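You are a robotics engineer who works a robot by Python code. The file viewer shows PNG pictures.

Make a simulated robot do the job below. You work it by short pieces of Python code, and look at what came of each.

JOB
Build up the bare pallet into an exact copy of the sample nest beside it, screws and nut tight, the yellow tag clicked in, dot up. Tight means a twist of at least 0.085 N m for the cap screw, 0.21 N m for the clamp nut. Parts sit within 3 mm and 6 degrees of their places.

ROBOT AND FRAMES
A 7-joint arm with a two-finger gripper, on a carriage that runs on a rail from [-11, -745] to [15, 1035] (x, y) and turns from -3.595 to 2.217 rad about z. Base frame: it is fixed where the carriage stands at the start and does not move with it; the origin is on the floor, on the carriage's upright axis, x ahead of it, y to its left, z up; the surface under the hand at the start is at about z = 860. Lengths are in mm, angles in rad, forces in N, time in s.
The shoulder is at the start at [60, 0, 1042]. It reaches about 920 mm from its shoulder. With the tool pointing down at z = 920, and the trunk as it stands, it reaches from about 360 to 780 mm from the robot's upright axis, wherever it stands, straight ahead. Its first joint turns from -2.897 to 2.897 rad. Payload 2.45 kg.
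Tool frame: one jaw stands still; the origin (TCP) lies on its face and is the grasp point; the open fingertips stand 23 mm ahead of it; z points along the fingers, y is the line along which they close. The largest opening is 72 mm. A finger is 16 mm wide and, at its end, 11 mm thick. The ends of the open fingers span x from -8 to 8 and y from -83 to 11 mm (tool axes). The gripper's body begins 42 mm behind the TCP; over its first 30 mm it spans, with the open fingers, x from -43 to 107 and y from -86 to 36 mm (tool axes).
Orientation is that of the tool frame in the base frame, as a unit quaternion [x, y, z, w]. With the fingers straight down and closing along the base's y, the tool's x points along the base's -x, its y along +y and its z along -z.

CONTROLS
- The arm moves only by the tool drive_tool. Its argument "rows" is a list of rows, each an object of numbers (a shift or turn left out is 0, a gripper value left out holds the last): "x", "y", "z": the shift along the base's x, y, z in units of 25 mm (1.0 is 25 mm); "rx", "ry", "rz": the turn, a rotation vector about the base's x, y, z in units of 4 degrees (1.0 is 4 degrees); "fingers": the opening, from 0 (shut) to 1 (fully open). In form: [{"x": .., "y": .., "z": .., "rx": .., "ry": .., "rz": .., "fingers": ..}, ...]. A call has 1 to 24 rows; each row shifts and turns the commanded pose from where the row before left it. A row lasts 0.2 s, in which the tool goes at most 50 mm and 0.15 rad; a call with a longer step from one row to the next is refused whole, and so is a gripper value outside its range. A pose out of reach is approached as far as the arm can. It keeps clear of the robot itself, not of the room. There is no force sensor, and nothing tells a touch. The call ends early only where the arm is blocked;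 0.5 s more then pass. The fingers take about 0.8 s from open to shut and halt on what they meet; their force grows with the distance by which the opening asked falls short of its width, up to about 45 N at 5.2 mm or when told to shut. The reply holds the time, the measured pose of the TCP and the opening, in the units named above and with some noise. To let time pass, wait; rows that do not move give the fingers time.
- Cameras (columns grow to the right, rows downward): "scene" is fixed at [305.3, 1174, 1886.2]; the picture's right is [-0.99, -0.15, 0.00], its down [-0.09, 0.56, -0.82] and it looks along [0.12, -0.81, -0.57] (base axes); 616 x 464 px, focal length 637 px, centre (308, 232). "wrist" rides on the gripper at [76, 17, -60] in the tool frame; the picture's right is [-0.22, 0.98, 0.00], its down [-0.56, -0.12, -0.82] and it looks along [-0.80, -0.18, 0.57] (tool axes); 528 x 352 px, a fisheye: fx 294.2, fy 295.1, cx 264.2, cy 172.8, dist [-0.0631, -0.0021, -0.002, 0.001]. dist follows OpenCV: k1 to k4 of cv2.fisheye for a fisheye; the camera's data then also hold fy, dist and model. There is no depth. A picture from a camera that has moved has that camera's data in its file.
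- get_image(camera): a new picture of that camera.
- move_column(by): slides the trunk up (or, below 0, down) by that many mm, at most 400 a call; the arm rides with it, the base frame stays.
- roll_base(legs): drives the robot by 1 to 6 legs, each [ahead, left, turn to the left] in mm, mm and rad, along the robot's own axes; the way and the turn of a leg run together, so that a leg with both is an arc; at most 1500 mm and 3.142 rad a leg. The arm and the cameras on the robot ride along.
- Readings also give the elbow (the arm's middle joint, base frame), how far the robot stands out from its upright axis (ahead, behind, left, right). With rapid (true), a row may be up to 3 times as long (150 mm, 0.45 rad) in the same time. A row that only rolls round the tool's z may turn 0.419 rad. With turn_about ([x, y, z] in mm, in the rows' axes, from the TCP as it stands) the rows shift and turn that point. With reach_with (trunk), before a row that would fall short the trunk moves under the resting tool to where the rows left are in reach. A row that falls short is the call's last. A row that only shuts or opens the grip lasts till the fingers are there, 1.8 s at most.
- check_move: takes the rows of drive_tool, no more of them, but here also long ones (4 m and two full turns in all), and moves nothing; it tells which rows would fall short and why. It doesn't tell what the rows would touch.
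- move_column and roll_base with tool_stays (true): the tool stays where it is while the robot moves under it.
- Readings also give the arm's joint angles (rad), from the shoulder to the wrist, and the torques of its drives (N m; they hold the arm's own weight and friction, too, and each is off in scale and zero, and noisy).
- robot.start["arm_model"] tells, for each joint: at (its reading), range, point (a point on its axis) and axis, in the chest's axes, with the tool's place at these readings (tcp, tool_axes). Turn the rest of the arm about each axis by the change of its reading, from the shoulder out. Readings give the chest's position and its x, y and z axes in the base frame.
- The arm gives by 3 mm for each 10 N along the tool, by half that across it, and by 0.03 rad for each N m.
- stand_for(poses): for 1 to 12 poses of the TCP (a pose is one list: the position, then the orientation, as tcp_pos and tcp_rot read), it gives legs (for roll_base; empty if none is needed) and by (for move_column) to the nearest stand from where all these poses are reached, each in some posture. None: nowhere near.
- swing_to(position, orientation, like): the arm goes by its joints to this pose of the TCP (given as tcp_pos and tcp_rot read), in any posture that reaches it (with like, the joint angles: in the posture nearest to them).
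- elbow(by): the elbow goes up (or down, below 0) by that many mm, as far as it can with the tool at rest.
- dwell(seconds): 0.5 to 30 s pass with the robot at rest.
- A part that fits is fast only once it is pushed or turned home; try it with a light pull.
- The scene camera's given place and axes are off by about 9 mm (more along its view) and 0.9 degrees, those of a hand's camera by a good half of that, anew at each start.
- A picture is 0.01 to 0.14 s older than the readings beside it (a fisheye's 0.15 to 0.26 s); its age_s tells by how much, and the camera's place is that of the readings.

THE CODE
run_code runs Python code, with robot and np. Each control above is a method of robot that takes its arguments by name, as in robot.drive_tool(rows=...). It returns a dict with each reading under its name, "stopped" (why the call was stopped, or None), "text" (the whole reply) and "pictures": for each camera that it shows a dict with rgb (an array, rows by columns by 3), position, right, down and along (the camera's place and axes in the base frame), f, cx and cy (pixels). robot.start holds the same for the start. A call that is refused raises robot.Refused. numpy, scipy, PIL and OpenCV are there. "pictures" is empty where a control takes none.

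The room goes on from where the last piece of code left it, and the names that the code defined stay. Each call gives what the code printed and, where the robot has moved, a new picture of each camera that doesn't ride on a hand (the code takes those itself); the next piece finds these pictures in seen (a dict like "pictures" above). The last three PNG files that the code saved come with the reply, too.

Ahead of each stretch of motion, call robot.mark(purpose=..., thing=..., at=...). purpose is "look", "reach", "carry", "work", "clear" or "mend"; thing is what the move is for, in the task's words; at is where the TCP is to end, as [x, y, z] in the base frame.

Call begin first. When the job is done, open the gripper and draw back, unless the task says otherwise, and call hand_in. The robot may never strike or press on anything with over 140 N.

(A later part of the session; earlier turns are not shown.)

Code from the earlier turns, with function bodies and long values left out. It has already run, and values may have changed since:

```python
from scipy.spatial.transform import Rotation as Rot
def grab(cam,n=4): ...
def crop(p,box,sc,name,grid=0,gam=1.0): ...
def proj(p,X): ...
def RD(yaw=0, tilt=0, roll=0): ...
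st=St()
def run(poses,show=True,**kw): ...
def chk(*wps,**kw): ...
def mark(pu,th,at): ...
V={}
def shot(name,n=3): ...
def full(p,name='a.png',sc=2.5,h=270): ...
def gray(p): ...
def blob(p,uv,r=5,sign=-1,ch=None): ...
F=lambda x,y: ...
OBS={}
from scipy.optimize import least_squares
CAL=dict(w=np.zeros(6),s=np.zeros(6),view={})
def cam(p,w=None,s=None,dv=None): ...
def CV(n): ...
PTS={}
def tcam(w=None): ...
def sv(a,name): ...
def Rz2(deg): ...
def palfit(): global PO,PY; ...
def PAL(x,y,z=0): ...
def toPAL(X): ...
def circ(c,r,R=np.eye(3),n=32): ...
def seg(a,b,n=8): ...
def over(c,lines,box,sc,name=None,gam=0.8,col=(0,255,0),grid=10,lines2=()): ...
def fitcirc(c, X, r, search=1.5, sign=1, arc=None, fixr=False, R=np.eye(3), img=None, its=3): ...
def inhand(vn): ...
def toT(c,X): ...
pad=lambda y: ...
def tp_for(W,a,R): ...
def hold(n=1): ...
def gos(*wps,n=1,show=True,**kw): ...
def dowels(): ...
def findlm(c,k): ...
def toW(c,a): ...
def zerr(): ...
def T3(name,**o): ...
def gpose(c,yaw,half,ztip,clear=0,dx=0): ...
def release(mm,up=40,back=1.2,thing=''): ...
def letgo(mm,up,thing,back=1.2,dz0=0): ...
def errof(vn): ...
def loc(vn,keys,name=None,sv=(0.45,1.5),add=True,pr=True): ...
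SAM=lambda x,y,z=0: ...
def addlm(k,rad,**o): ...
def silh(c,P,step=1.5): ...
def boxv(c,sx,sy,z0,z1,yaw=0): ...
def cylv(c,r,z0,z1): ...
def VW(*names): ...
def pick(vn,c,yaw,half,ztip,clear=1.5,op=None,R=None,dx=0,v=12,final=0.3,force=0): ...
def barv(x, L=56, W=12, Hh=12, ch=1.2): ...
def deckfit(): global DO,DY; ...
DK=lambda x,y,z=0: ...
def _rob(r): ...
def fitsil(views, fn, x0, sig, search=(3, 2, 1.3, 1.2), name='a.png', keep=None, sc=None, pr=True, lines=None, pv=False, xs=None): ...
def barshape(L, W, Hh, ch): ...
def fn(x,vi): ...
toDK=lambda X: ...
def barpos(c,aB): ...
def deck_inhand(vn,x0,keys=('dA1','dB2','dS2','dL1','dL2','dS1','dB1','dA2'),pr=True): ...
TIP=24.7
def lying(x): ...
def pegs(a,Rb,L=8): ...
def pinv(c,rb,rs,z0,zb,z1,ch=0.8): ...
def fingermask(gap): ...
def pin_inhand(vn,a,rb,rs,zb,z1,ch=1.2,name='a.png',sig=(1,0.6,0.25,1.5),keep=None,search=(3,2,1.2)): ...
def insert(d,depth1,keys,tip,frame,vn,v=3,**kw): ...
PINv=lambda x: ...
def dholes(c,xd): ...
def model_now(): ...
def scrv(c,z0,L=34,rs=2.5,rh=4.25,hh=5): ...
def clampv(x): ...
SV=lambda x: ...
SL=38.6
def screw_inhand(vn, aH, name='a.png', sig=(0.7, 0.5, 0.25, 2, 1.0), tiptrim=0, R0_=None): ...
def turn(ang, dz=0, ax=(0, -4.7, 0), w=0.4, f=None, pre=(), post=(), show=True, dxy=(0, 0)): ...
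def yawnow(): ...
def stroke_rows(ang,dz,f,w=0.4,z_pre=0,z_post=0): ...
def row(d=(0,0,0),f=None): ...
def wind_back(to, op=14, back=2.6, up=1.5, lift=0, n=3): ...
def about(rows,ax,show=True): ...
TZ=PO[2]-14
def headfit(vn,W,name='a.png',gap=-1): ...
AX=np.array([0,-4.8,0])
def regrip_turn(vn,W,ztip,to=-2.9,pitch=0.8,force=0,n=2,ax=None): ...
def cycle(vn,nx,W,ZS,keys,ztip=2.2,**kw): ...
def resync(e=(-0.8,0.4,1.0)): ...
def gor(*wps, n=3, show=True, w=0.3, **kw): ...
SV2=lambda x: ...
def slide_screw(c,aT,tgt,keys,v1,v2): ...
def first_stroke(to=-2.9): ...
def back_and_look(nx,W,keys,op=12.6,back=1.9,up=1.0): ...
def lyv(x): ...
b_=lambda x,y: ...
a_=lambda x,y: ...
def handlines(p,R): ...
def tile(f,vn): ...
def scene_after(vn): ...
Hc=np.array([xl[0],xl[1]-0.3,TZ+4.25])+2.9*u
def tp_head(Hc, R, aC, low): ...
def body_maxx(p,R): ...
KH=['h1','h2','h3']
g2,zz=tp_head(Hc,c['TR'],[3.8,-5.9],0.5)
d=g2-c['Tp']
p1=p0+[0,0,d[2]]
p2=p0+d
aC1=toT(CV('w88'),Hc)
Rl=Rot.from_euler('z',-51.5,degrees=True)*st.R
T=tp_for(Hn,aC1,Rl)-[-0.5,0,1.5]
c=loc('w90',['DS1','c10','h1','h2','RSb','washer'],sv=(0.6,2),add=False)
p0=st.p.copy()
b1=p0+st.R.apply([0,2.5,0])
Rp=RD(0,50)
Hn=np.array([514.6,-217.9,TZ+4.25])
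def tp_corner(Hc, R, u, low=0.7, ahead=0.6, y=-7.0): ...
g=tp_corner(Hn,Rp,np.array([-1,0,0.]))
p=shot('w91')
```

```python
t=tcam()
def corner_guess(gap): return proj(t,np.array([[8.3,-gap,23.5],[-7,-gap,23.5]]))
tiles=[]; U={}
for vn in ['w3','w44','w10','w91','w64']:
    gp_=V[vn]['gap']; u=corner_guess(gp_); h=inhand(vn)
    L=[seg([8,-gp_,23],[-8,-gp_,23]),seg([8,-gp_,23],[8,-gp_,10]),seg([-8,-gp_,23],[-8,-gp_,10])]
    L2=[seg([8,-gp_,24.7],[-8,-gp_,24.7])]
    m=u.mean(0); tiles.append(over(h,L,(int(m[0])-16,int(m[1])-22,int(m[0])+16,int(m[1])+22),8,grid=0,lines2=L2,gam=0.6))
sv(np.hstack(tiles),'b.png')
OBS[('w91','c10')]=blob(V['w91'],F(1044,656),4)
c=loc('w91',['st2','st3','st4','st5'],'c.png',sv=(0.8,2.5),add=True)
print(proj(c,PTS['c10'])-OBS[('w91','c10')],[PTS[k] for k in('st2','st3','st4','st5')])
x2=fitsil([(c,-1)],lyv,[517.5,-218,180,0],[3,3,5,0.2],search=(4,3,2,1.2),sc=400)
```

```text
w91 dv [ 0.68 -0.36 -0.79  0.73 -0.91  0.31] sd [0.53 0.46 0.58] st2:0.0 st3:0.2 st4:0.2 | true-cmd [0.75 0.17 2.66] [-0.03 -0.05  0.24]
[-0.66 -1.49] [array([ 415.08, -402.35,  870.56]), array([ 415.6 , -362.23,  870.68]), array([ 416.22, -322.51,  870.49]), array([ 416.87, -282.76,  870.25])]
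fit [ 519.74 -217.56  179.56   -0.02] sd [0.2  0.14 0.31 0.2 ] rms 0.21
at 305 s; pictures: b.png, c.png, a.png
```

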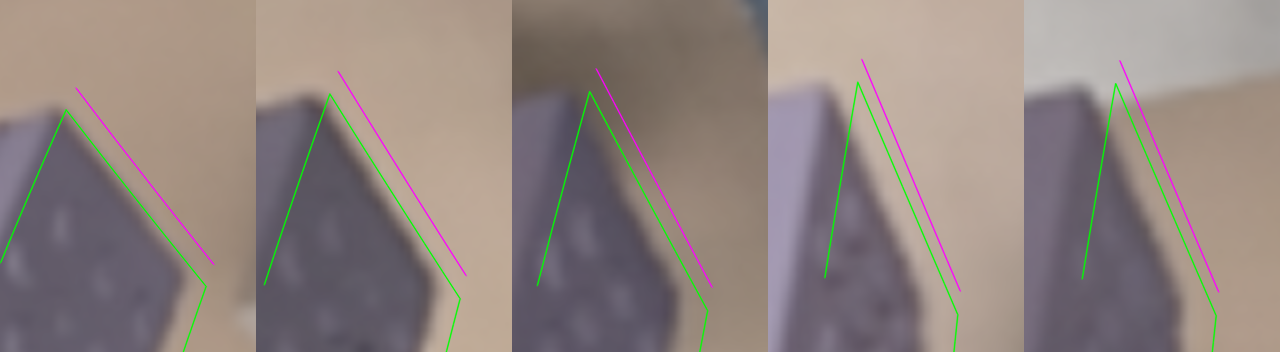

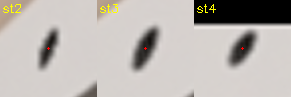

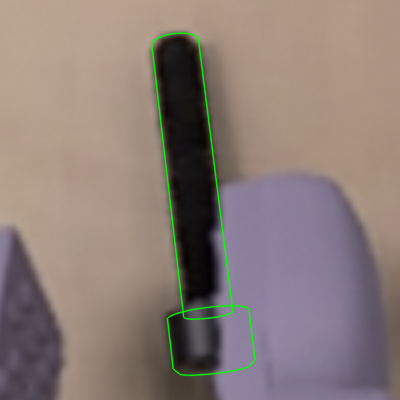

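```python
def loc2(vn,extra_obs,keys,sv_=(0.8,2.5)):
    c=loc(vn,keys,sv=sv_,add=True,pr=False); ob={k:OBS[(vn,k)] for k in keys if (vn,k) in OBS}; ob.update(extra_obs)
    X=np.array([PTS[k] for k in ob]); U=np.array(list(ob.values()))
    f=lambda d:np.r_[((proj(cam(V[vn],dv=d),X)-U)/0.25).ravel(),d[:3]/sv_[0],d[3:]/sv_[1]]
    o=least_squares(f,CAL['view'][vn],loss='soft_l1'); CAL['view'][vn]=o.x
    print(vn,o.x,np.sqrt(np.diag(np.linalg.inv(o.jac.T@o.jac)))[:3],np.linalg.norm(proj(CV(vn),X)-U,axis=1)); return CV(vn)
KST=['st2','st3','st4','st5']
c=loc2('w91',{'c10':OBS[('w91','c10')]},KST)
x2=fitsil([(c,-1)],lyv,x2,[3,3,5,0.1],search=(3,2,1.2),name=None)
u=np.array([np.cos(np.radians(x2[2])),np.sin(np.radians(x2[2])),0]); Hn=np.array([x2[0],x2[1],TZ+4.25])+2.9*u
g=tp_corner(Hn,c['TR'],u,low=1.5,y=-7.0); d=g-c['Tp']; print(d)
gos((st.p+d*[1,1,0.3],None),(st.p+d,None),v=5,n=3)
p=shot('w92'); c=loc('w92',KST,sv=(0.8,2.5),add=False); full(p)
x3=fitsil([(c,-1)],lyv,x2,[3,3,5,0.1],search=(3,2,1.2),name=None); print(toW(c,[-8,0,TIP])-[x3[0],x3[1],TZ])
```

```text
w91 [ 0.23 -0.58 -1.28 -0.08 -0.3   1.56] [0.24 0.22 0.27] [0.05 0.15 0.18 0.03]
fit [ 519.44 -217.72  179.7    -0.03] sd [0.18 0.15 0.32 0.1 ] rms 0.20
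[  1.6    0.35 -15.37]
t306.7 tcp [ 529.3 -209.5  881.6] err [-0.08  1.05  1.67] roterr(deg) [-0.01  0.05  0.26] gap 17.6 
w92 dv [ 1.12 -0.37 -0.3   0.48 -0.42  2.02] sd [0.69 0.66 0.54] st2:0.0 st3:0.0 | true-cmd [1.19 0.44 1.6 ] [0.01 0.08 0.36]
fit [ 518.72 -217.36  179.65   -0.03] sd [0.11 0.12 0.28 0.1 ] rms 0.21
[-1.96  7.16  0.95]
at 307 s; pictures: scene, a.png
```

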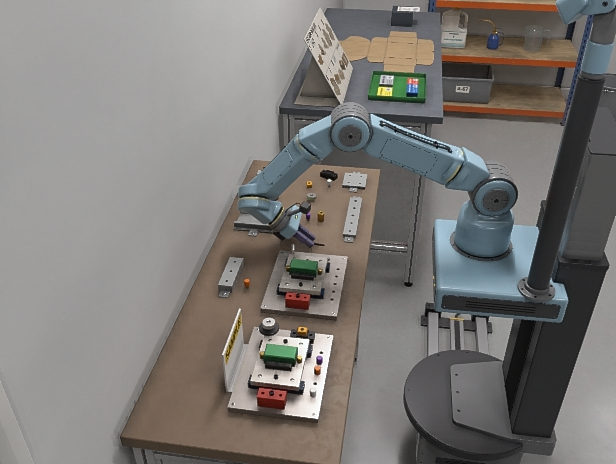

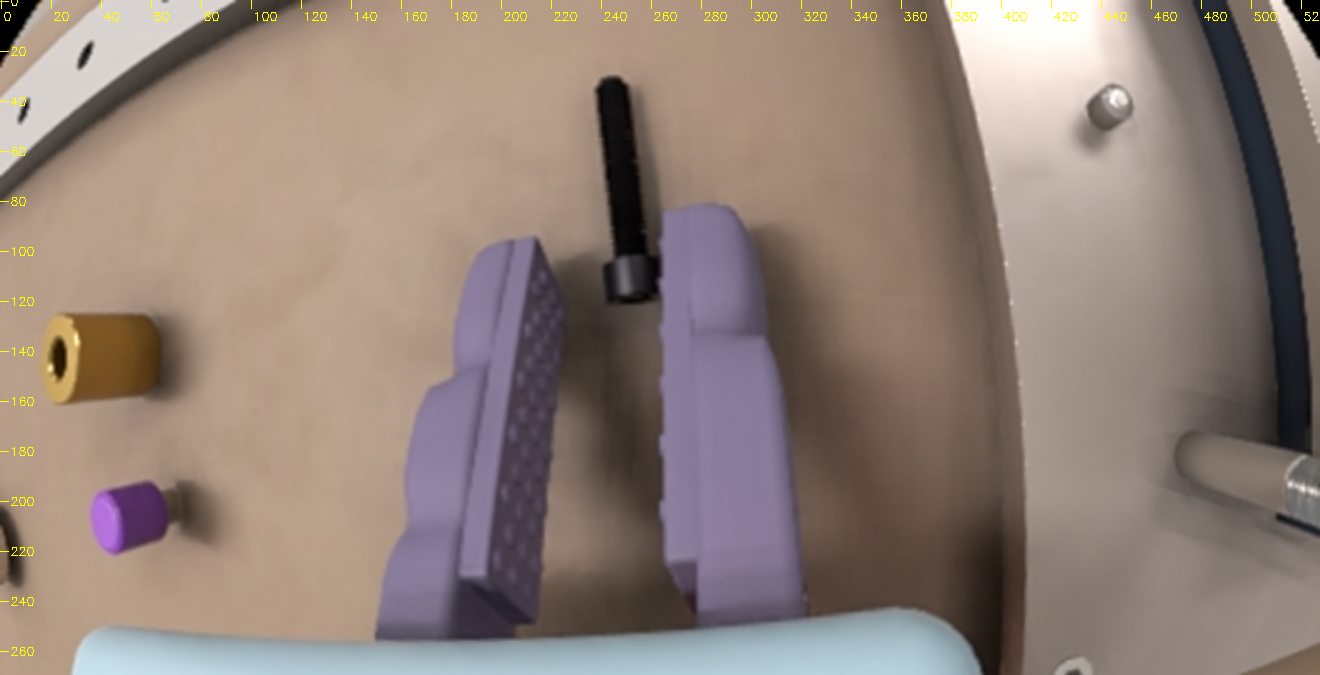

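```python
p1=st.p+[-1.5,-1.9,-0.7]
run([(p1,st.R,14/72),(p1,st.R,14/72),(p1,st.R,10.5/72),(p1,st.R,4.5/72)]+[(p1,st.R,4.5/72)]*3)
p=shot('w93'); c=loc('w93',KST,sv=(0.8,2.5),add=False)
x3=fitsil([(c,-1)],lyv,x3,[3,3,5,0.1],search=(3,2,1.2),name=None)
u3=np.array([np.cos(np.radians(x3[2])),np.sin(np.radians(x3[2])),-0.054]); u3/=np.linalg.norm(u3)
aH=toT(c,[x3[0],x3[1],TZ+4.5]); ut=c['TR'].inv().apply(u3); print(aH,ut)
if st.gap>6.5:
    mark('carry','cap screw for the deck, near hole',PAL(0,-47,70))
    gos((st.p+[0,0,5],None,None,3),(st.p+[0,0,25],None),v=10,n=3)
    p=shot('w94'); Rs0=Rot.align_vectors([ut],[[0,0,1]])[0]
    hd,tip,Rs=screw_inhand('w94',aH,sig=(0.5,0.5,0.5,2,1.5),R0_=Rs0); print(hd,tip,Rs.apply([0,0,1]))
```

```text
t308.6 tcp [ 528.7 -212.1  881. ] err [0.82 0.35 1.77] roterr(deg) [-0.01  0.05  0.26] gap 8.8 
w93 dv [ 0.72  0.1  -0.35  0.44 -0.44  1.84] sd [0.62 0.63 0.53] st2:0.1 st3:0.1 | true-cmd [0.59 0.46 2.  ] [-0.02  0.07  0.29]
fit [ 519.46 -217.43  179.59   -0.03] sd [0.17 0.13 0.28 0.1 ] rms 0.20
[-8.11 -5.39 18.58] [0.6  0.01 0.8 ]
t310.3 tcp [ 527.3 -212.4  906. ] err [-0.58  0.05  1.77] roterr(deg) [-0.01  0.05  0.26] gap 8.8 
fit [-7.88 -5.31 19.01 -1.4   0.5 ] sd [0.36 0.14 0.38 1.04 0.37] rms 0.22
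[-7.88 -5.31 19.01] [14.5  -5.11 50.46] [0.58 0.01 0.81]
at 310 s; pictures: scene, a.png
```

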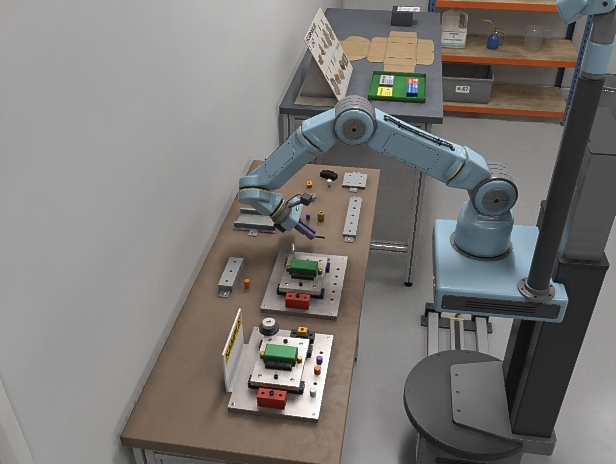

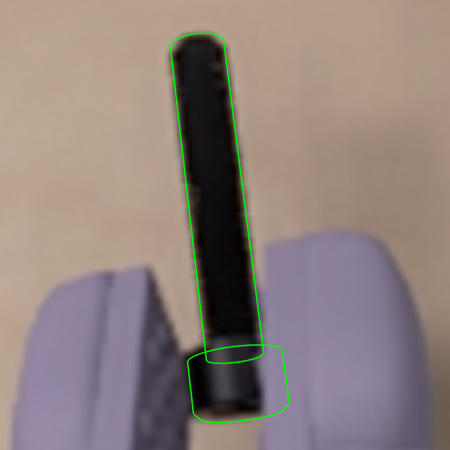

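```python
aH=(aH+hd)/2; ut=(ut+Rs.apply([0,0,1]))/2; ut/=np.linalg.norm(ut); aT=aH+SL*ut
tl=-np.degrees(np.arctan2(ut[0],ut[2])); Rq=RD(PY-0.3,tl); print(tl,Rq.apply(ut))
T=tp_for(PAL(0,-52.05,28+5),aT,Rq)-[-0.5,0,1.7]; chk((T+[0,0,30],Rq),(T,Rq),(T-[0,0,28],Rq))
H0=st.p+st.R.apply(aH); H1=T+Rq.apply(aH); wps=[]
for s,tt,dz in((0.0,42,40),(0.25,20,75),(0.6,-8,0),(0.9,-30,0)):
    Hh=H0+(H1-H0)*s; Hh[2]=H0[2]+dz if dz else H1[2]+22; Ru=RD(0,tt); wps.append((tp_for(Hh,aH,Ru),Ru))
wps+=[(T+[0,0,12],Rq,None,12),(T,Rq,None,8)]
r=gos(*wps,blend=0.5,n=3)
p=shot('w95'); full(p,'c.png')
hd,tip,Rs=screw_inhand('w95',aH,sig=(0.4,0.5,0.4,1.5,1.5),R0_=Rot.align_vectors([ut],[[0,0,1]])[0]); print(hd,tip)
```

```text
-36.13618077791415 [ 0.    0.01 -1.  ]
every row is in reach
t314.0 tcp [493.3 -91.1 953.6] err [ 0.85 -1.01  0.64] roterr(deg) [-0.18  0.5   0.24] gap 8.8 
fit [-7.79 -5.23 19.17 -0.93  0.58] sd [0.3  0.14 0.3  0.94 0.37] rms 0.21
[-7.79 -5.23 19.17] [14.46 -5.22 50.71]
at 314 s; pictures: scene, c.png, a.png
```

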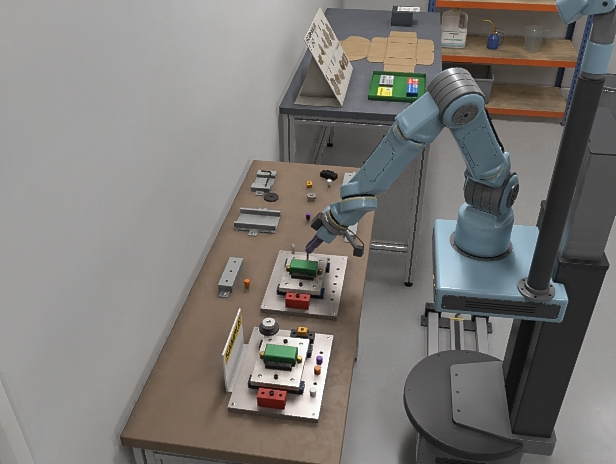

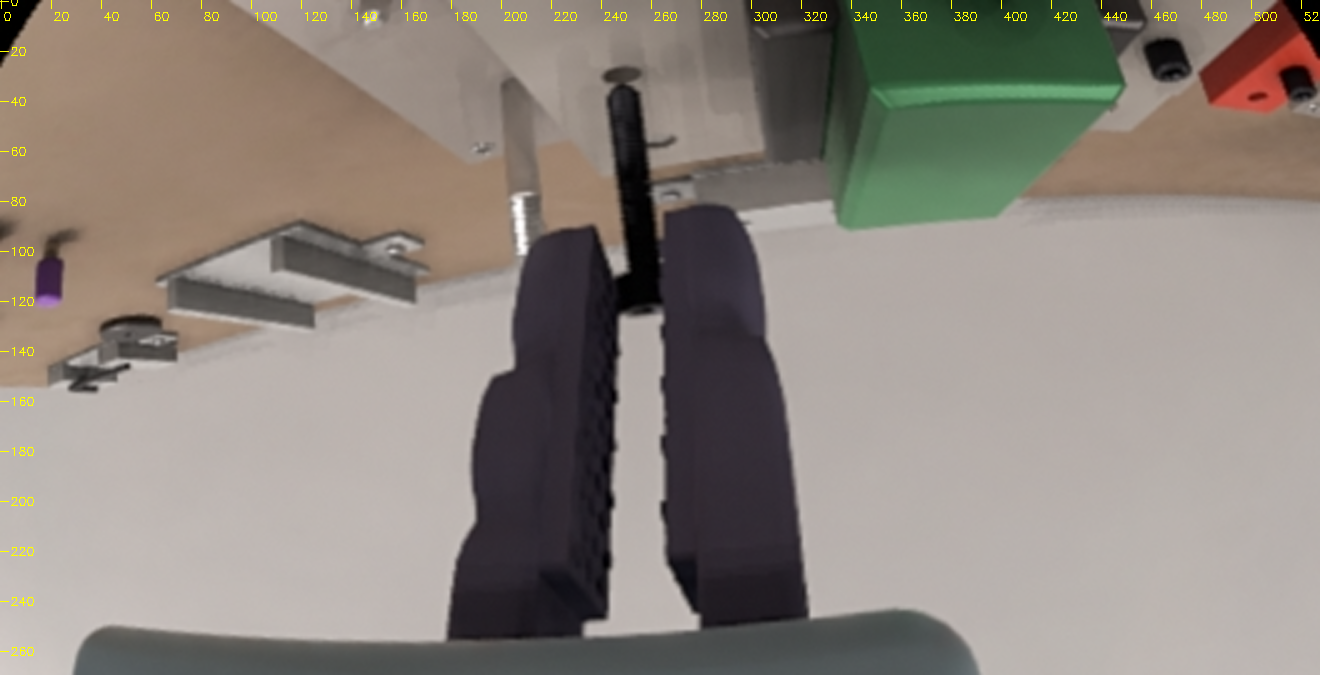

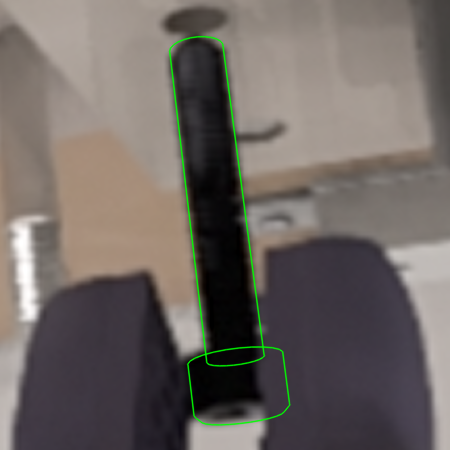

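```python
PTS['DS1']=PAL(0.1,-52.1,28.2)
K4=['DS1','c10','RSb','h1','h2','washer']
c=loc('w95',K4,'b.png',sv=(0.6,2),add=False); aT=(aT+tip)/2; aH=(aH+hd)/2
print(toPAL(toW(c,aH)),toPAL(toW(c,aT)))
S3=grab('scene',8); cS=cam(S3)
xs_=fitsil([(cS,None)],lambda x:cylv(PAL(x[0],-52),2.7,PO[2]+42,PO[2]+62),[0],[3],search=(2,1.5),keep=lambda vi,X,uv,N:np.abs(N[:,0])>0.8,name=None)
xr=fitsil([(cS,None)],lambda x:cylv(PAL(x[0],52.05),4.5,PO[2]+28,PO[2]+34.4),[0],[3],search=(2,1.5),name=None)
over(cS,[np.array([toW(c,aH),toW(c,aT)])],(285,240,335,310),12,'a.png')
```

```text
w95 dv [-1.16  0.04  0.46  1.13  0.4   3.91] sd [0.31 0.4  0.21] c10:0.6 RSb:0.1 washer:0.1 | true-cmd [-0.24 -0.68  1.38] [-0.02  0.43  0.45]
[  0.26 -52.87  70.93] [  0.29 -52.72  32.34]
fit [0.24] sd [1.72] rms 0.21
fit [-0.48] sd [1.29] rms 0.08
at 314 s; pictures: b.png, a.png
```

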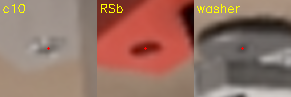

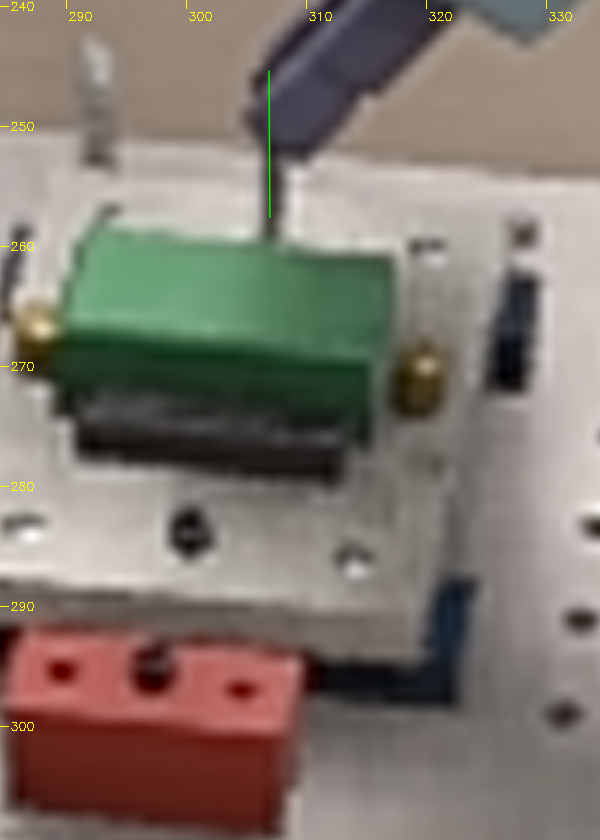

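```python
Xh_,rr,e_=fitcirc(c,PTS['DS1'],3.35,1.5,arc=(70,290),fixr=True); print(toPAL(Xh_),e_)
b=toPAL(toW(c,aT)); d=Rz2(PY)@np.array([-b[0],toPAL(Xh_)[1]-b[1],0])
c,b=insert(d,b[2]-24,['c10','RSb','h1','h2','c11'],aT,toPAL,'w96',v=3,sv=(0.6,2))
hd,tip,Rs=screw_inhand('w96',aH,sig=(0.4,0.5,0.4,2.5,1.5),R0_=Rot.align_vectors([aT-aH],[[0,0,1]])[0],tiptrim=10); print(hd-aH,tip-aT); print(st.tau)
```

```text
[  1.14 -52.68  28.2 ] 0.06195607052490721
t315.5 tcp [491.5 -88.4 951.3] err [-0.66  1.64  6.68] roterr(deg) [-0.26 -0.11  0.1 ] gap 8.8 
w96 dv [-1.4   0.67 -0.28  1.44  1.09  0.64] sd [0.32 0.36 0.24] c10:0.3 RSb:0.1 c11:1.9 | true-cmd [-1.14  1.48  6.12] [-0.15 -0.07  0.16]
tip at [ -0.54 -50.72  28.91]
fit [-7.67 -5.26 19.23  0.79  0.51] sd [0.3  0.17 0.29 2.08 0.65] rms 0.19
[0.23 0.03 0.25] [ 0.65 -0.24 -0.06]
[ -0.31 -11.68  -1.28  -2.59  -0.07   0.38  -0.04]
at 316 s; pictures: scene, a.png
```

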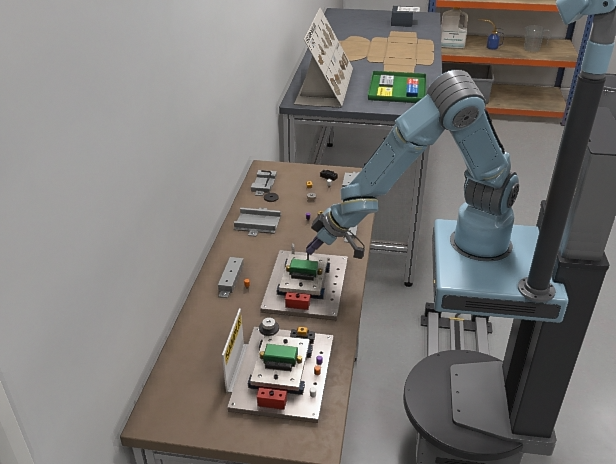

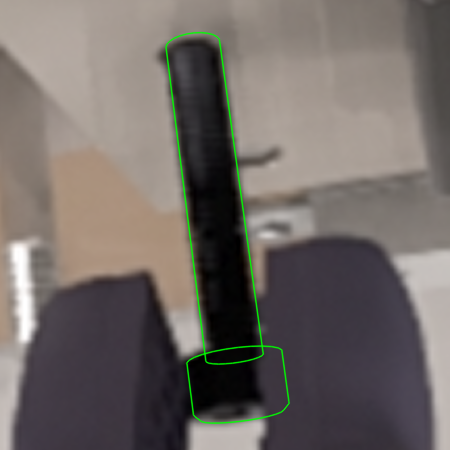

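```python
mark('mend','cap screw, tip on the rim of its hole',st.mp+[1,-1.7,1.5])
gos((st.p+[0,0,4],None),(st.p+[0.8,-0.7,6.5],None),v=3,n=3)
p=shot('w97'); c=loc('w97',['c10','RSb','h1','h2'],sv=(0.6,2),add=False)
hd,tip,Rs=screw_inhand('w97',aH,sig=(0.4,0.5,0.4,1.5,1.5),R0_=Rot.align_vectors([aT-aH],[[0,0,1]])[0],name=None); print(hd-aH,tip-aT,toPAL(toW(c,tip)))
L=[circ(PAL(0.1,-52.1,28.2),3.35)]
a=[over(CV(v),L,(230,15,270,50),12,grid=0,gam=0.6) for v in('w95','w96','w97')]; sv(np.hstack(a),'a.png')
```

```text
t317.0 tcp [493.2 -89.1 952.1] err [0.24 1.64 0.98] roterr(deg) [-0.15  0.39  0.13] gap 8.8 
w97 dv [-1.97 -0.01 -0.02  0.47  0.82  0.02] sd [0.34 0.34 0.23] c10:0.3 RSb:0.1 | true-cmd [-1.26  0.98  2.16] [-0.1   0.44  0.19]
fit [-7.65 -5.18 19.25  0.29  0.93] sd [0.3  0.14 0.29 1.2  0.39] rms 0.20
[0.25 0.11 0.27] [ 0.41 -0.4   0.16] [ -0.51 -52.26  30.92]
at 317 s; pictures: scene, a.png
```

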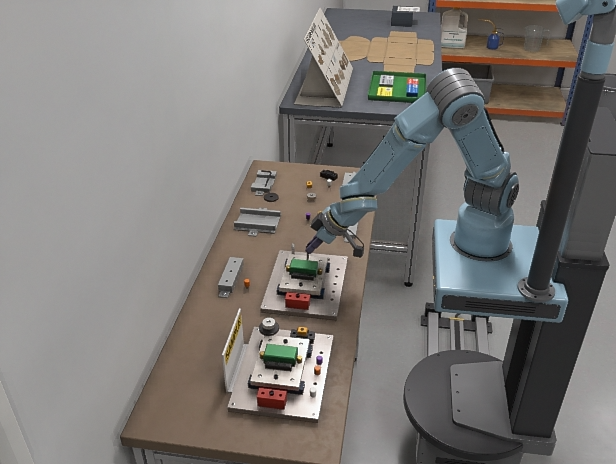

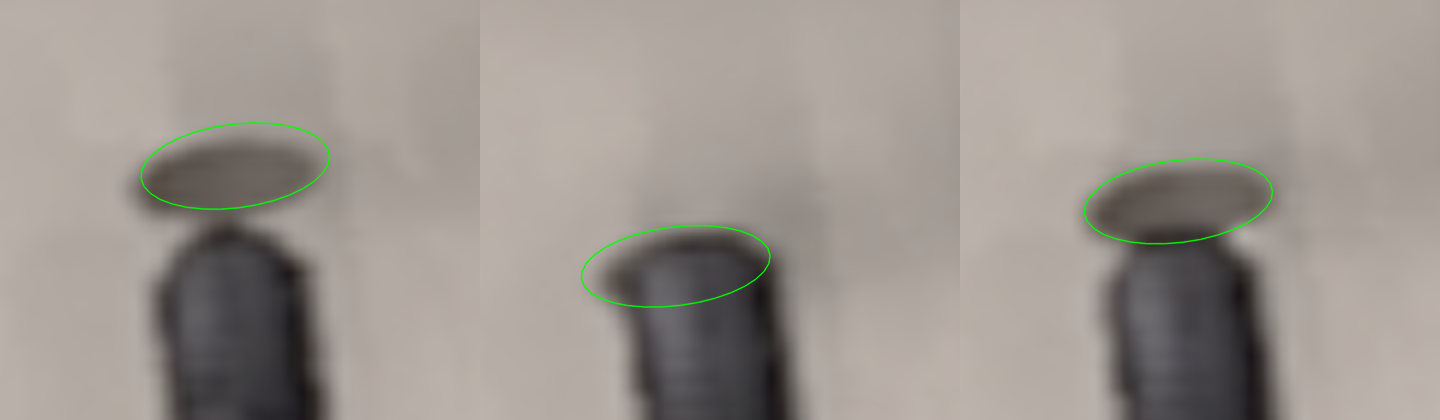

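```python
aT=tip.copy()
mark('carry','cap screw for the deck, near hole',st.mp+[0.9,0,-24])
gos((st.p+[0.9,-0.2,-0.5],None,None,1.5),(st.p+[0.9,-0.2,-5.5],None),v=2,n=3); print(st.tau)
p=shot('w98'); c=loc('w98',['c10','RSb','h1','h2'],sv=(0.6,2),add=False); b=toPAL(toW(c,aT)); print(b)
crop(p,(215,10,285,70),8,'a.png',gam=0.6)
```

```text
t318.7 tcp [493.2 -90.8 948.6] err [-0.66  0.14  2.98] roterr(deg) [-0.15  0.39  0.13] gap 8.8 
[  0.22 -16.7   -3.02  -5.14   0.06  -0.3   -0.05]
w98 dv [-1.67 -0.3   0.05 -3.68 -0.17  0.79] sd [0.33 0.37 0.27] c10:0.5 RSb:0.1 | true-cmd [-2.05 -0.68  3.52] [-0.39  0.33  0.26]
[ -0.26 -54.35  26.85]
at 319 s; pictures: scene, a.png
```

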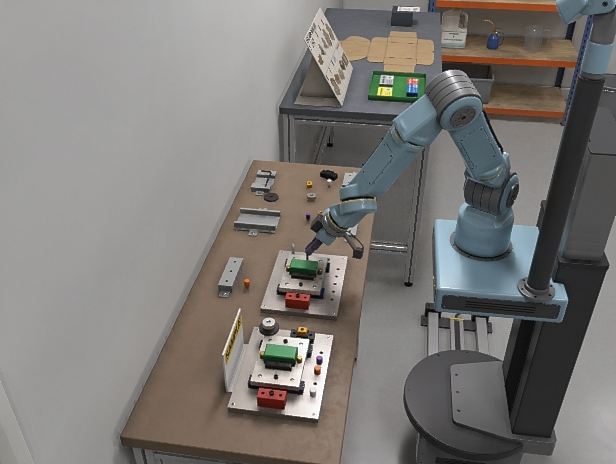

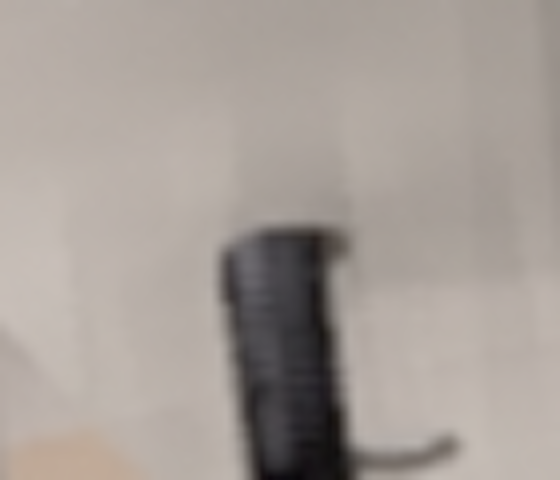

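```python
print([toPAL(toW(c,[s,y,TIP]))[2] for s in(-8,8) for y in(0,-9)])
gos((st.p+[0,0.9,-2],None,None,2),(st.p+[0,0.9,-18],None),v=4,n=3); print(st.tau)
p=shot('w99'); c=loc('w99',['c10','RSb','h1','h2'],sv=(0.6,2),add=False); b=toPAL(toW(c,aT)); print(b); full(p)
```

```text
[np.float64(61.20058373577763), np.float64(61.26216931410238), np.float64(51.837902009279105), np.float64(51.89948758760386)]
t320.8 tcp [493.9 -89.6 930.2] err [0.04 0.44 2.58] roterr(deg) [-0.15  0.39  0.13] gap 8.8 
[ -0.06 -17.33  -3.42  -4.7    0.06  -0.31  -0.03]
w99 dv [-2.95 -1.    1.04 -1.38 -0.4  -0.32] sd [0.38 0.41 0.25] c10:0.6 RSb:0.1 | true-cmd [-2.58 -1.09  3.33] [-0.2   0.33  0.22]
[ -0.81 -53.72   8.64]
at 321 s; pictures: scene, a.png
```

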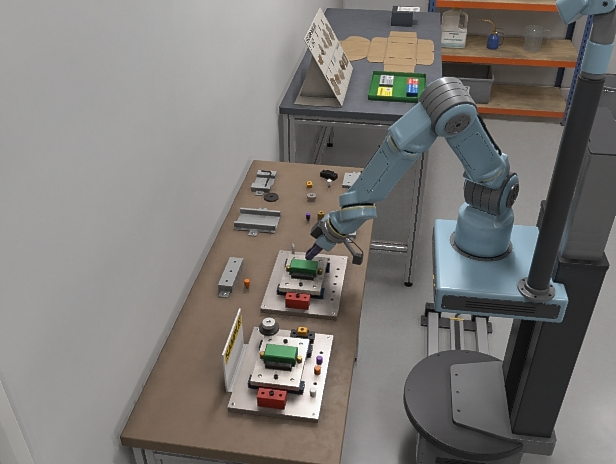

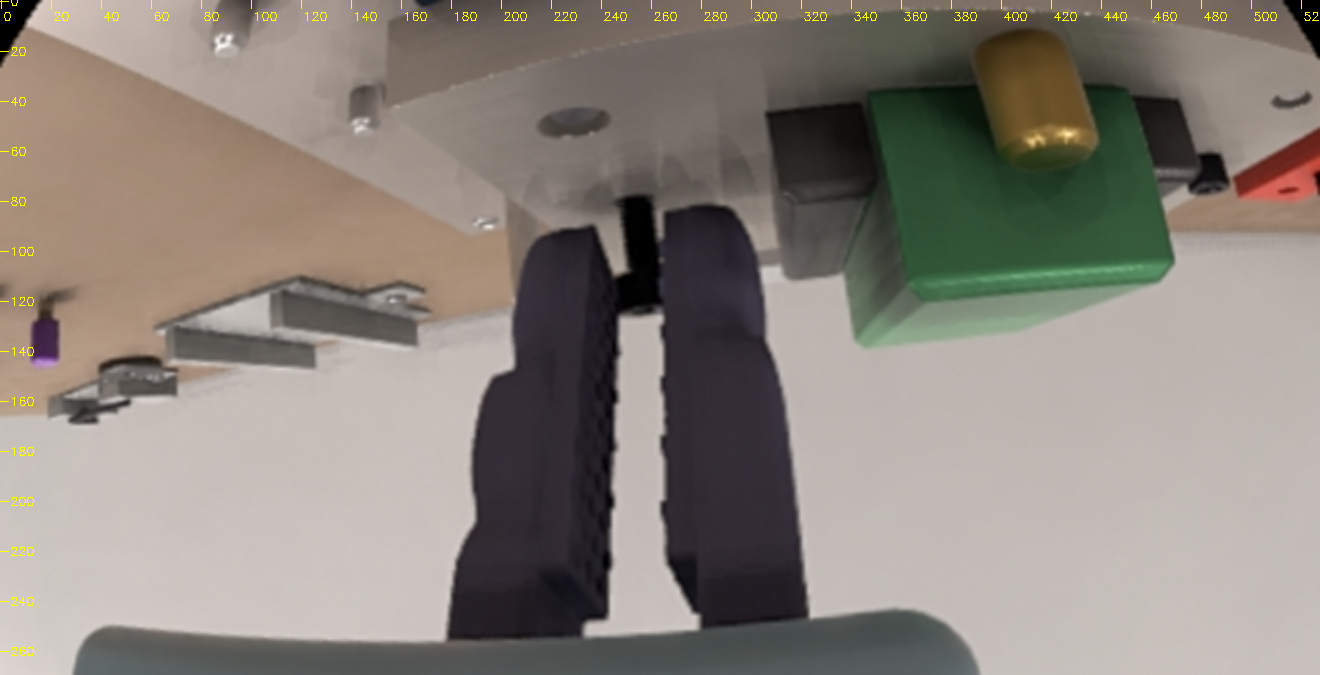

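```python
W=PAL(0,-52.05,33); ZS=PO[2]+28.2
p0=st.p.copy(); b1=p0+[0,2.2,0]
Ry=RD(np.degrees(3.1)); g=tp_for([W[0],W[1],PO[2]+45],[0,-6.8,TIP],Ry)-[0.3,-0.3,2.5]
mark('reach','cap screw of the deck, near hole',g-[0,0,13])
run([(p0+[0,0.6,-1],st.R,13/72),(b1,st.R,13/72),(b1,st.R,13/72),(b1+[0,0,6],st.R,13/72),(b1+[0,0,16],st.R,13/72)],False)
ft=lambda R,z:(tp_for([W[0],W[1],PO[2]+z],[0,-6.8,TIP],R),R)
r=gor(ft(RD(15,-18),62),ft(RD(50,0),62),ft(RD(130,0),55),(g,Ry),w=0.25)
st.yaw=3.1
K5=['c00','ph1','ph2','RSa','RSb','st5','st4','st3','st2','st1']
p=shot('w100'); full(p,'c.png'); PTS['c00']=PAL(-88,-109.2,0.8)
c=loc('w100',K5,'b.png',add=False,sv=(0.6,2)); print(headfit('w100',W+[0,0,5]),toT(c,W))
```

```text
t326.1 tcp [ 507.4 -100.3  941.6] err [-1.4   1.65  1.81] roterr(deg) [ 0.11 -0.12  0.44] gap 12.2 
w100 dv [ 1.21 -1.65 -0.34  0.88 -1.63  3.96] sd [0.19 0.5  0.17] c00:0.8 RSa:0.3 RSb:0.2 st5:0.2 | true-cmd [ 0.49 -0.85  1.91] [ 0.09 -0.31  0.57]
[  0.03 -51.99  38.32] [-0.34 -7.28 36.12]
at 326 s; pictures: scene, c.png, b.png, a.png
```

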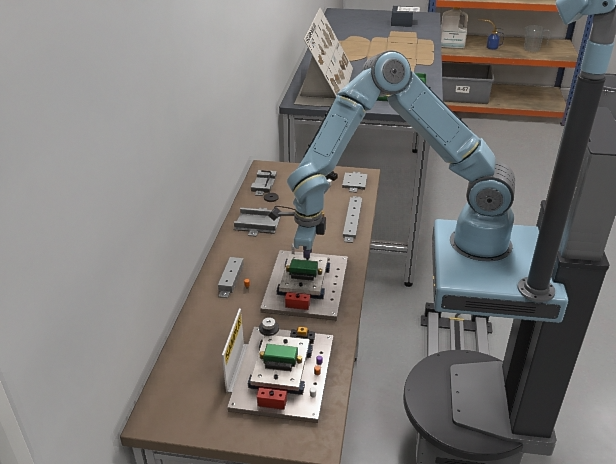

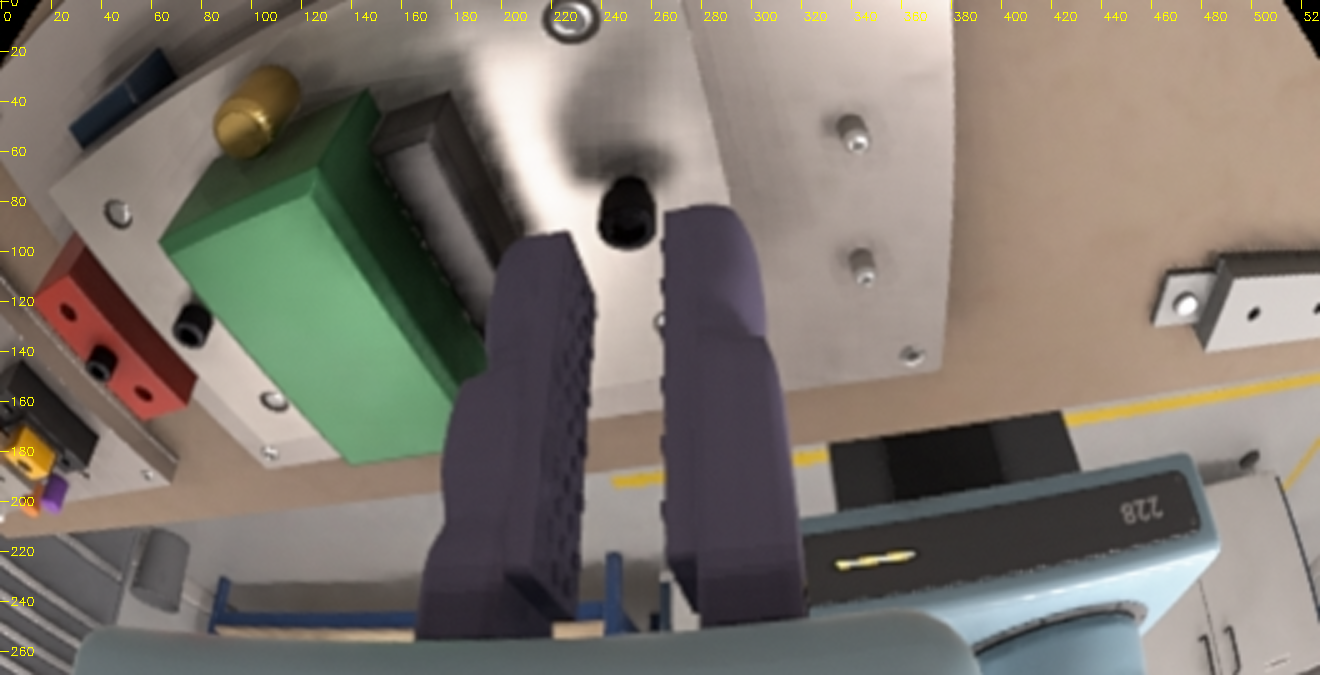

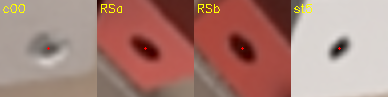

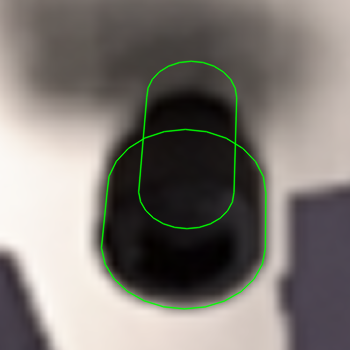

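```python
c=CV('w100'); d=c['TR'].apply([-0.34,-7.28+6.7,0]); d[2]=ZS+3.0+TIP-c['Tp'][2]
gos((st.p+d*[1,1,0.2],None),(st.p+d,None),v=5,n=3)
p=shot('w101'); c=loc('w101',K5,add=False,sv=(0.6,2)); print(headfit('w101',W+[0,0,5]),toT(c,W),c['Tp'][2]-TIP-ZS)
mark('work','cap screw of the deck, near hole',st.p)
a=toT(c,W); d=c['TR'].apply([a[0]-AX[0],a[1]-AX[1],0])
about([row(d),row(f=0),row([0,0,-2],f=0)]+stroke_rows(-6.0,0.0,0)+[row(f=0)]*2,AX); print(st.tau)
h=back_and_look('w102',W,K5,up=1.5)
if h[2]<38.0:
    for i in range(3):
        regrip_turn('w%d'%(102+i),W,ZS+2.2); t7=st.tau[6]
        if t7>0.14: break
        back_and_look('w%d'%(103+i),W,K5)
```

```text
t327.6 tcp [ 508.3 -101.7  927.3] err [-0.18 -0.34  0.71] roterr(deg) [ 0.11 -0.12  0.32] gap 12.2 
w101 dv [ 0.86 -0.41 -0.01  1.07 -1.21  2.46] sd [0.16 0.36 0.15] c00:0.7 RSa:0.4 RSb:0.3 st5:0.2 | true-cmd [ 0.7 -1.2  1. ] [ 0.12 -0.25  0.37]
[  0.01 -52.01  38.24] [-0.14 -7.05 22.01] 2.0922575277571696
t332.3 tcp [508.4 -98.9 926.1] err [-1.37  0.07  1.51] roterr(deg) [ 0.14 -0.21  0.05] gap 8.4 
[ -1.27 -20.68  -3.46  -6.91   0.57   0.41   0.  ]
t336.6 tcp [508.5 -99.7 928.1] err [0.16 1.3  2.01] roterr(deg) [ 0.34 -0.24  0.21] gap 12.4 
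   head [  0.02 -51.98  37.38] [-0.28 -6.6  22.83]
t341.7 tcp [507.9 -98.3 926.6] err [-1.72 -0.54  1.15] roterr(deg) [ 0.01 -0.11  0.18] gap 8.4 
   q [-0.92  0.76 -0.77  1.9   0.5   0.92  2.38] tau [  0.09 -21.51  -5.05  -6.55   0.12   0.19   0.01]
t346.6 tcp [ 507.4 -100.9  928.2] err [-0.8  -1.11  1.75] roterr(deg) [ 0.34 -0.12  0.21] gap 12.2 
   head [  0.02 -51.97  36.46] [ 0.27 -6.3  24.02]
t351.3 tcp [ 509.  -100.   925.7] err [-0.07 -0.73  1.35] roterr(deg) [ 0.11  0.01 -0.06] gap 8.3 
   q [-0.92  0.77 -0.78  1.9   0.51  0.93  2.38] tau [  0.4  -22.1   -5.28  -8.84   0.61  -0.25   0.09]
t355.6 tcp [ 506.9 -100.6  927.9] err [-0.74  0.71  2.55] roterr(deg) [ 0.11 -0.35  0.09] gap 12.6 
   head [ -0.04 -52.22  35.33] [ 0.73 -7.64 22.42]
t360.3 tcp [508.5 -97.9 925.5] err [-0.58 -0.25 -0.16] roterr(deg) [ 0.26 -0.2   0.05] gap 8.0 
   q [-0.91  0.76 -0.77  1.9   0.5   0.92  2.39] tau [  0.81 -22.39  -4.93  -7.42   0.27  -0.16   0.02]
t364.6 tcp [507.7 -99.4 928.2] err [0.04 0.29 1.54] roterr(deg) [-0.13 -0.57  0.09] gap 12.0 
   head [  0.03 -51.98  34.48] [-0.02 -6.28 23.31]
at 365 s; pictures: scene, a.png
```

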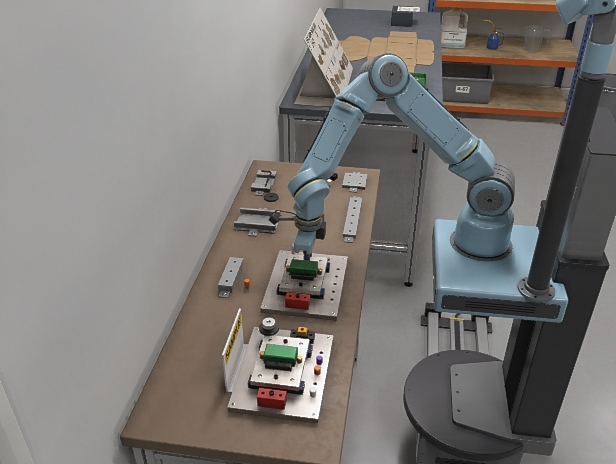

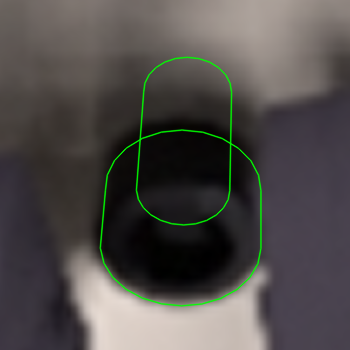

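```python
regrip_turn('w105',W,ZS+1.4,to=0.0,pitch=0.3,n=0)
T7=[st.tau[6]]
for i in range(2):
    about(stroke_rows(-0.55,0,0,w=0.3),AX); T7.append(st.tau[6]); print('   tau',st.tau)
    if min(T7[-2:])>0.13: break
print(T7,st.yaw)
```

```text
t367.8 tcp [507.6 -89.5 926.7] err [-0.34 -1.17  1.85] roterr(deg) [-0.11  0.23  0.57] gap 8.7 
   q [-0.35  0.63  0.06  1.88 -0.25  0.74  0.25] tau [  0.11 -20.31   0.47  -7.56   0.19   0.02   0.17]
t368.8 tcp [510.9 -90.7 926.5] err [ 0.46 -1.66  1.65] roterr(deg) [-0.16  0.28  0.08] gap 8.7 
   tau [ -0.19 -20.3    0.    -7.49   0.2    0.26   0.03]
t369.7 tcp [512.6 -91.5 926.7] err [ 0.39 -0.55  1.85] roterr(deg) [0.06 0.1  0.51] gap 8.7 
   tau [  0.92 -20.11  -1.73  -6.02   0.03   0.25   0.22]
[np.float64(0.17), np.float64(0.03), np.float64(0.22)] -1.1
at 370 s; pictures: scene
```

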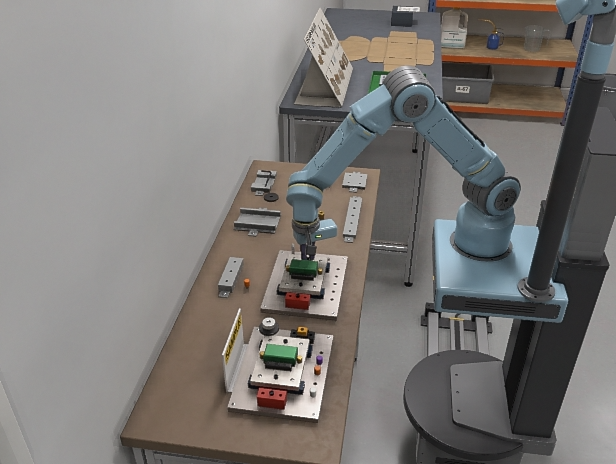

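```python
xp=fitsil(VW('w90','w5','w14','w4'),lambda x:pinv(x,x[2],x[3],TZ,x[4],x[5],1.0),[543,-333.8,6,3.8,10,25],[2,2,.5,.5,2,2],name='a.png',search=(3,2,1.2))
xsl=fitsil(VW('w10','w90','w14','w4'),lambda x:pinv(x,x[2],1,TZ,0.01,x[3],0.6)[:1],[505.7,-340.7,10,28],[2,2,.5,2],name=None,search=(3,2,1.2))
xst=fitsil(VW('w4','w5','w76','w95','w91'),lambda x:pinv(x,x[2],1,PO[2],0.01,x[3],1.0)[:1],[*PAL(44,-85.7)[:2],4,48],[1,1,.3,2],name='b.png',search=(2.5,2,1.2),keep=lambda vi,X,uv,N:X[:,2]>PO[2]+30); print(toPAL([xst[0],xst[1],0]))
xsp=fitsil(VW('w3','S0','w78'),lambda x:pinv(SAM(-78,-30),xp[2],1,PO[2],0.01,x[0],1.0)[:1],[15],[3],name=None,search=(3,2,1.2))
sh=st.R.apply([0,1.9,0]); letgo(12.6,50,'cap screw of the deck, near hole',back=1.9,dz0=0.5); resync((-0.3,0,1.5))
g=gpose(xp,0,xp[2],TZ+xp[4]+3+1.7,3)
mark('reach','purple plug',g)
r=gor((st.p+[5,-50,0],RD(-50)),(g+[0,15,55],RD(-3),22/72),(g+[1,-0.3,22],RD(-0.3),22/72,15),blend=0.7,w=0.2)
p=shot('w106'); full(p,'c.png'); c=loc('w106',['washer','tag','h1','h2','c10'],sv=(0.6,2))
```

```text
fit [ 542.88 -333.53    6.87    3.5     9.4    25.23] sd [0.11 0.11 0.07 0.17 0.23 0.15] rms 0.26
fit [ 506.56 -340.74    9.89   28.26] sd [0.06 0.08 0.04 0.12] rms 0.24
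fit [ 553.76 -129.85    3.36   48.05] sd [0.09 0.1  0.06 0.13] rms 0.29
[  44.88  -85.79 -872.59]
fit [16.43] sd [0.36] rms 0.20
t371.6 tcp [513.4 -91.8 976.4] err [-0.51 -1.71  1.05] roterr(deg) [0.12 0.2  0.25] gap 12.3 
t374.0 tcp [ 546.1 -322.1  919. ] err [2.22 1.26 1.31] roterr(deg) [0.11 0.11 0.07] gap 22.2 
w106 dv [-0.49 -0.22  0.28 -0.92 -0.31  0.34] sd [0.19 0.44 0.19] tag:0.1 h1:0.1 c10:0.2 | true-cmd [1.83 0.01 2.09] [0.04 0.09 0.1 ]
at 374 s; pictures: scene, a.png, b.png, c.png
```

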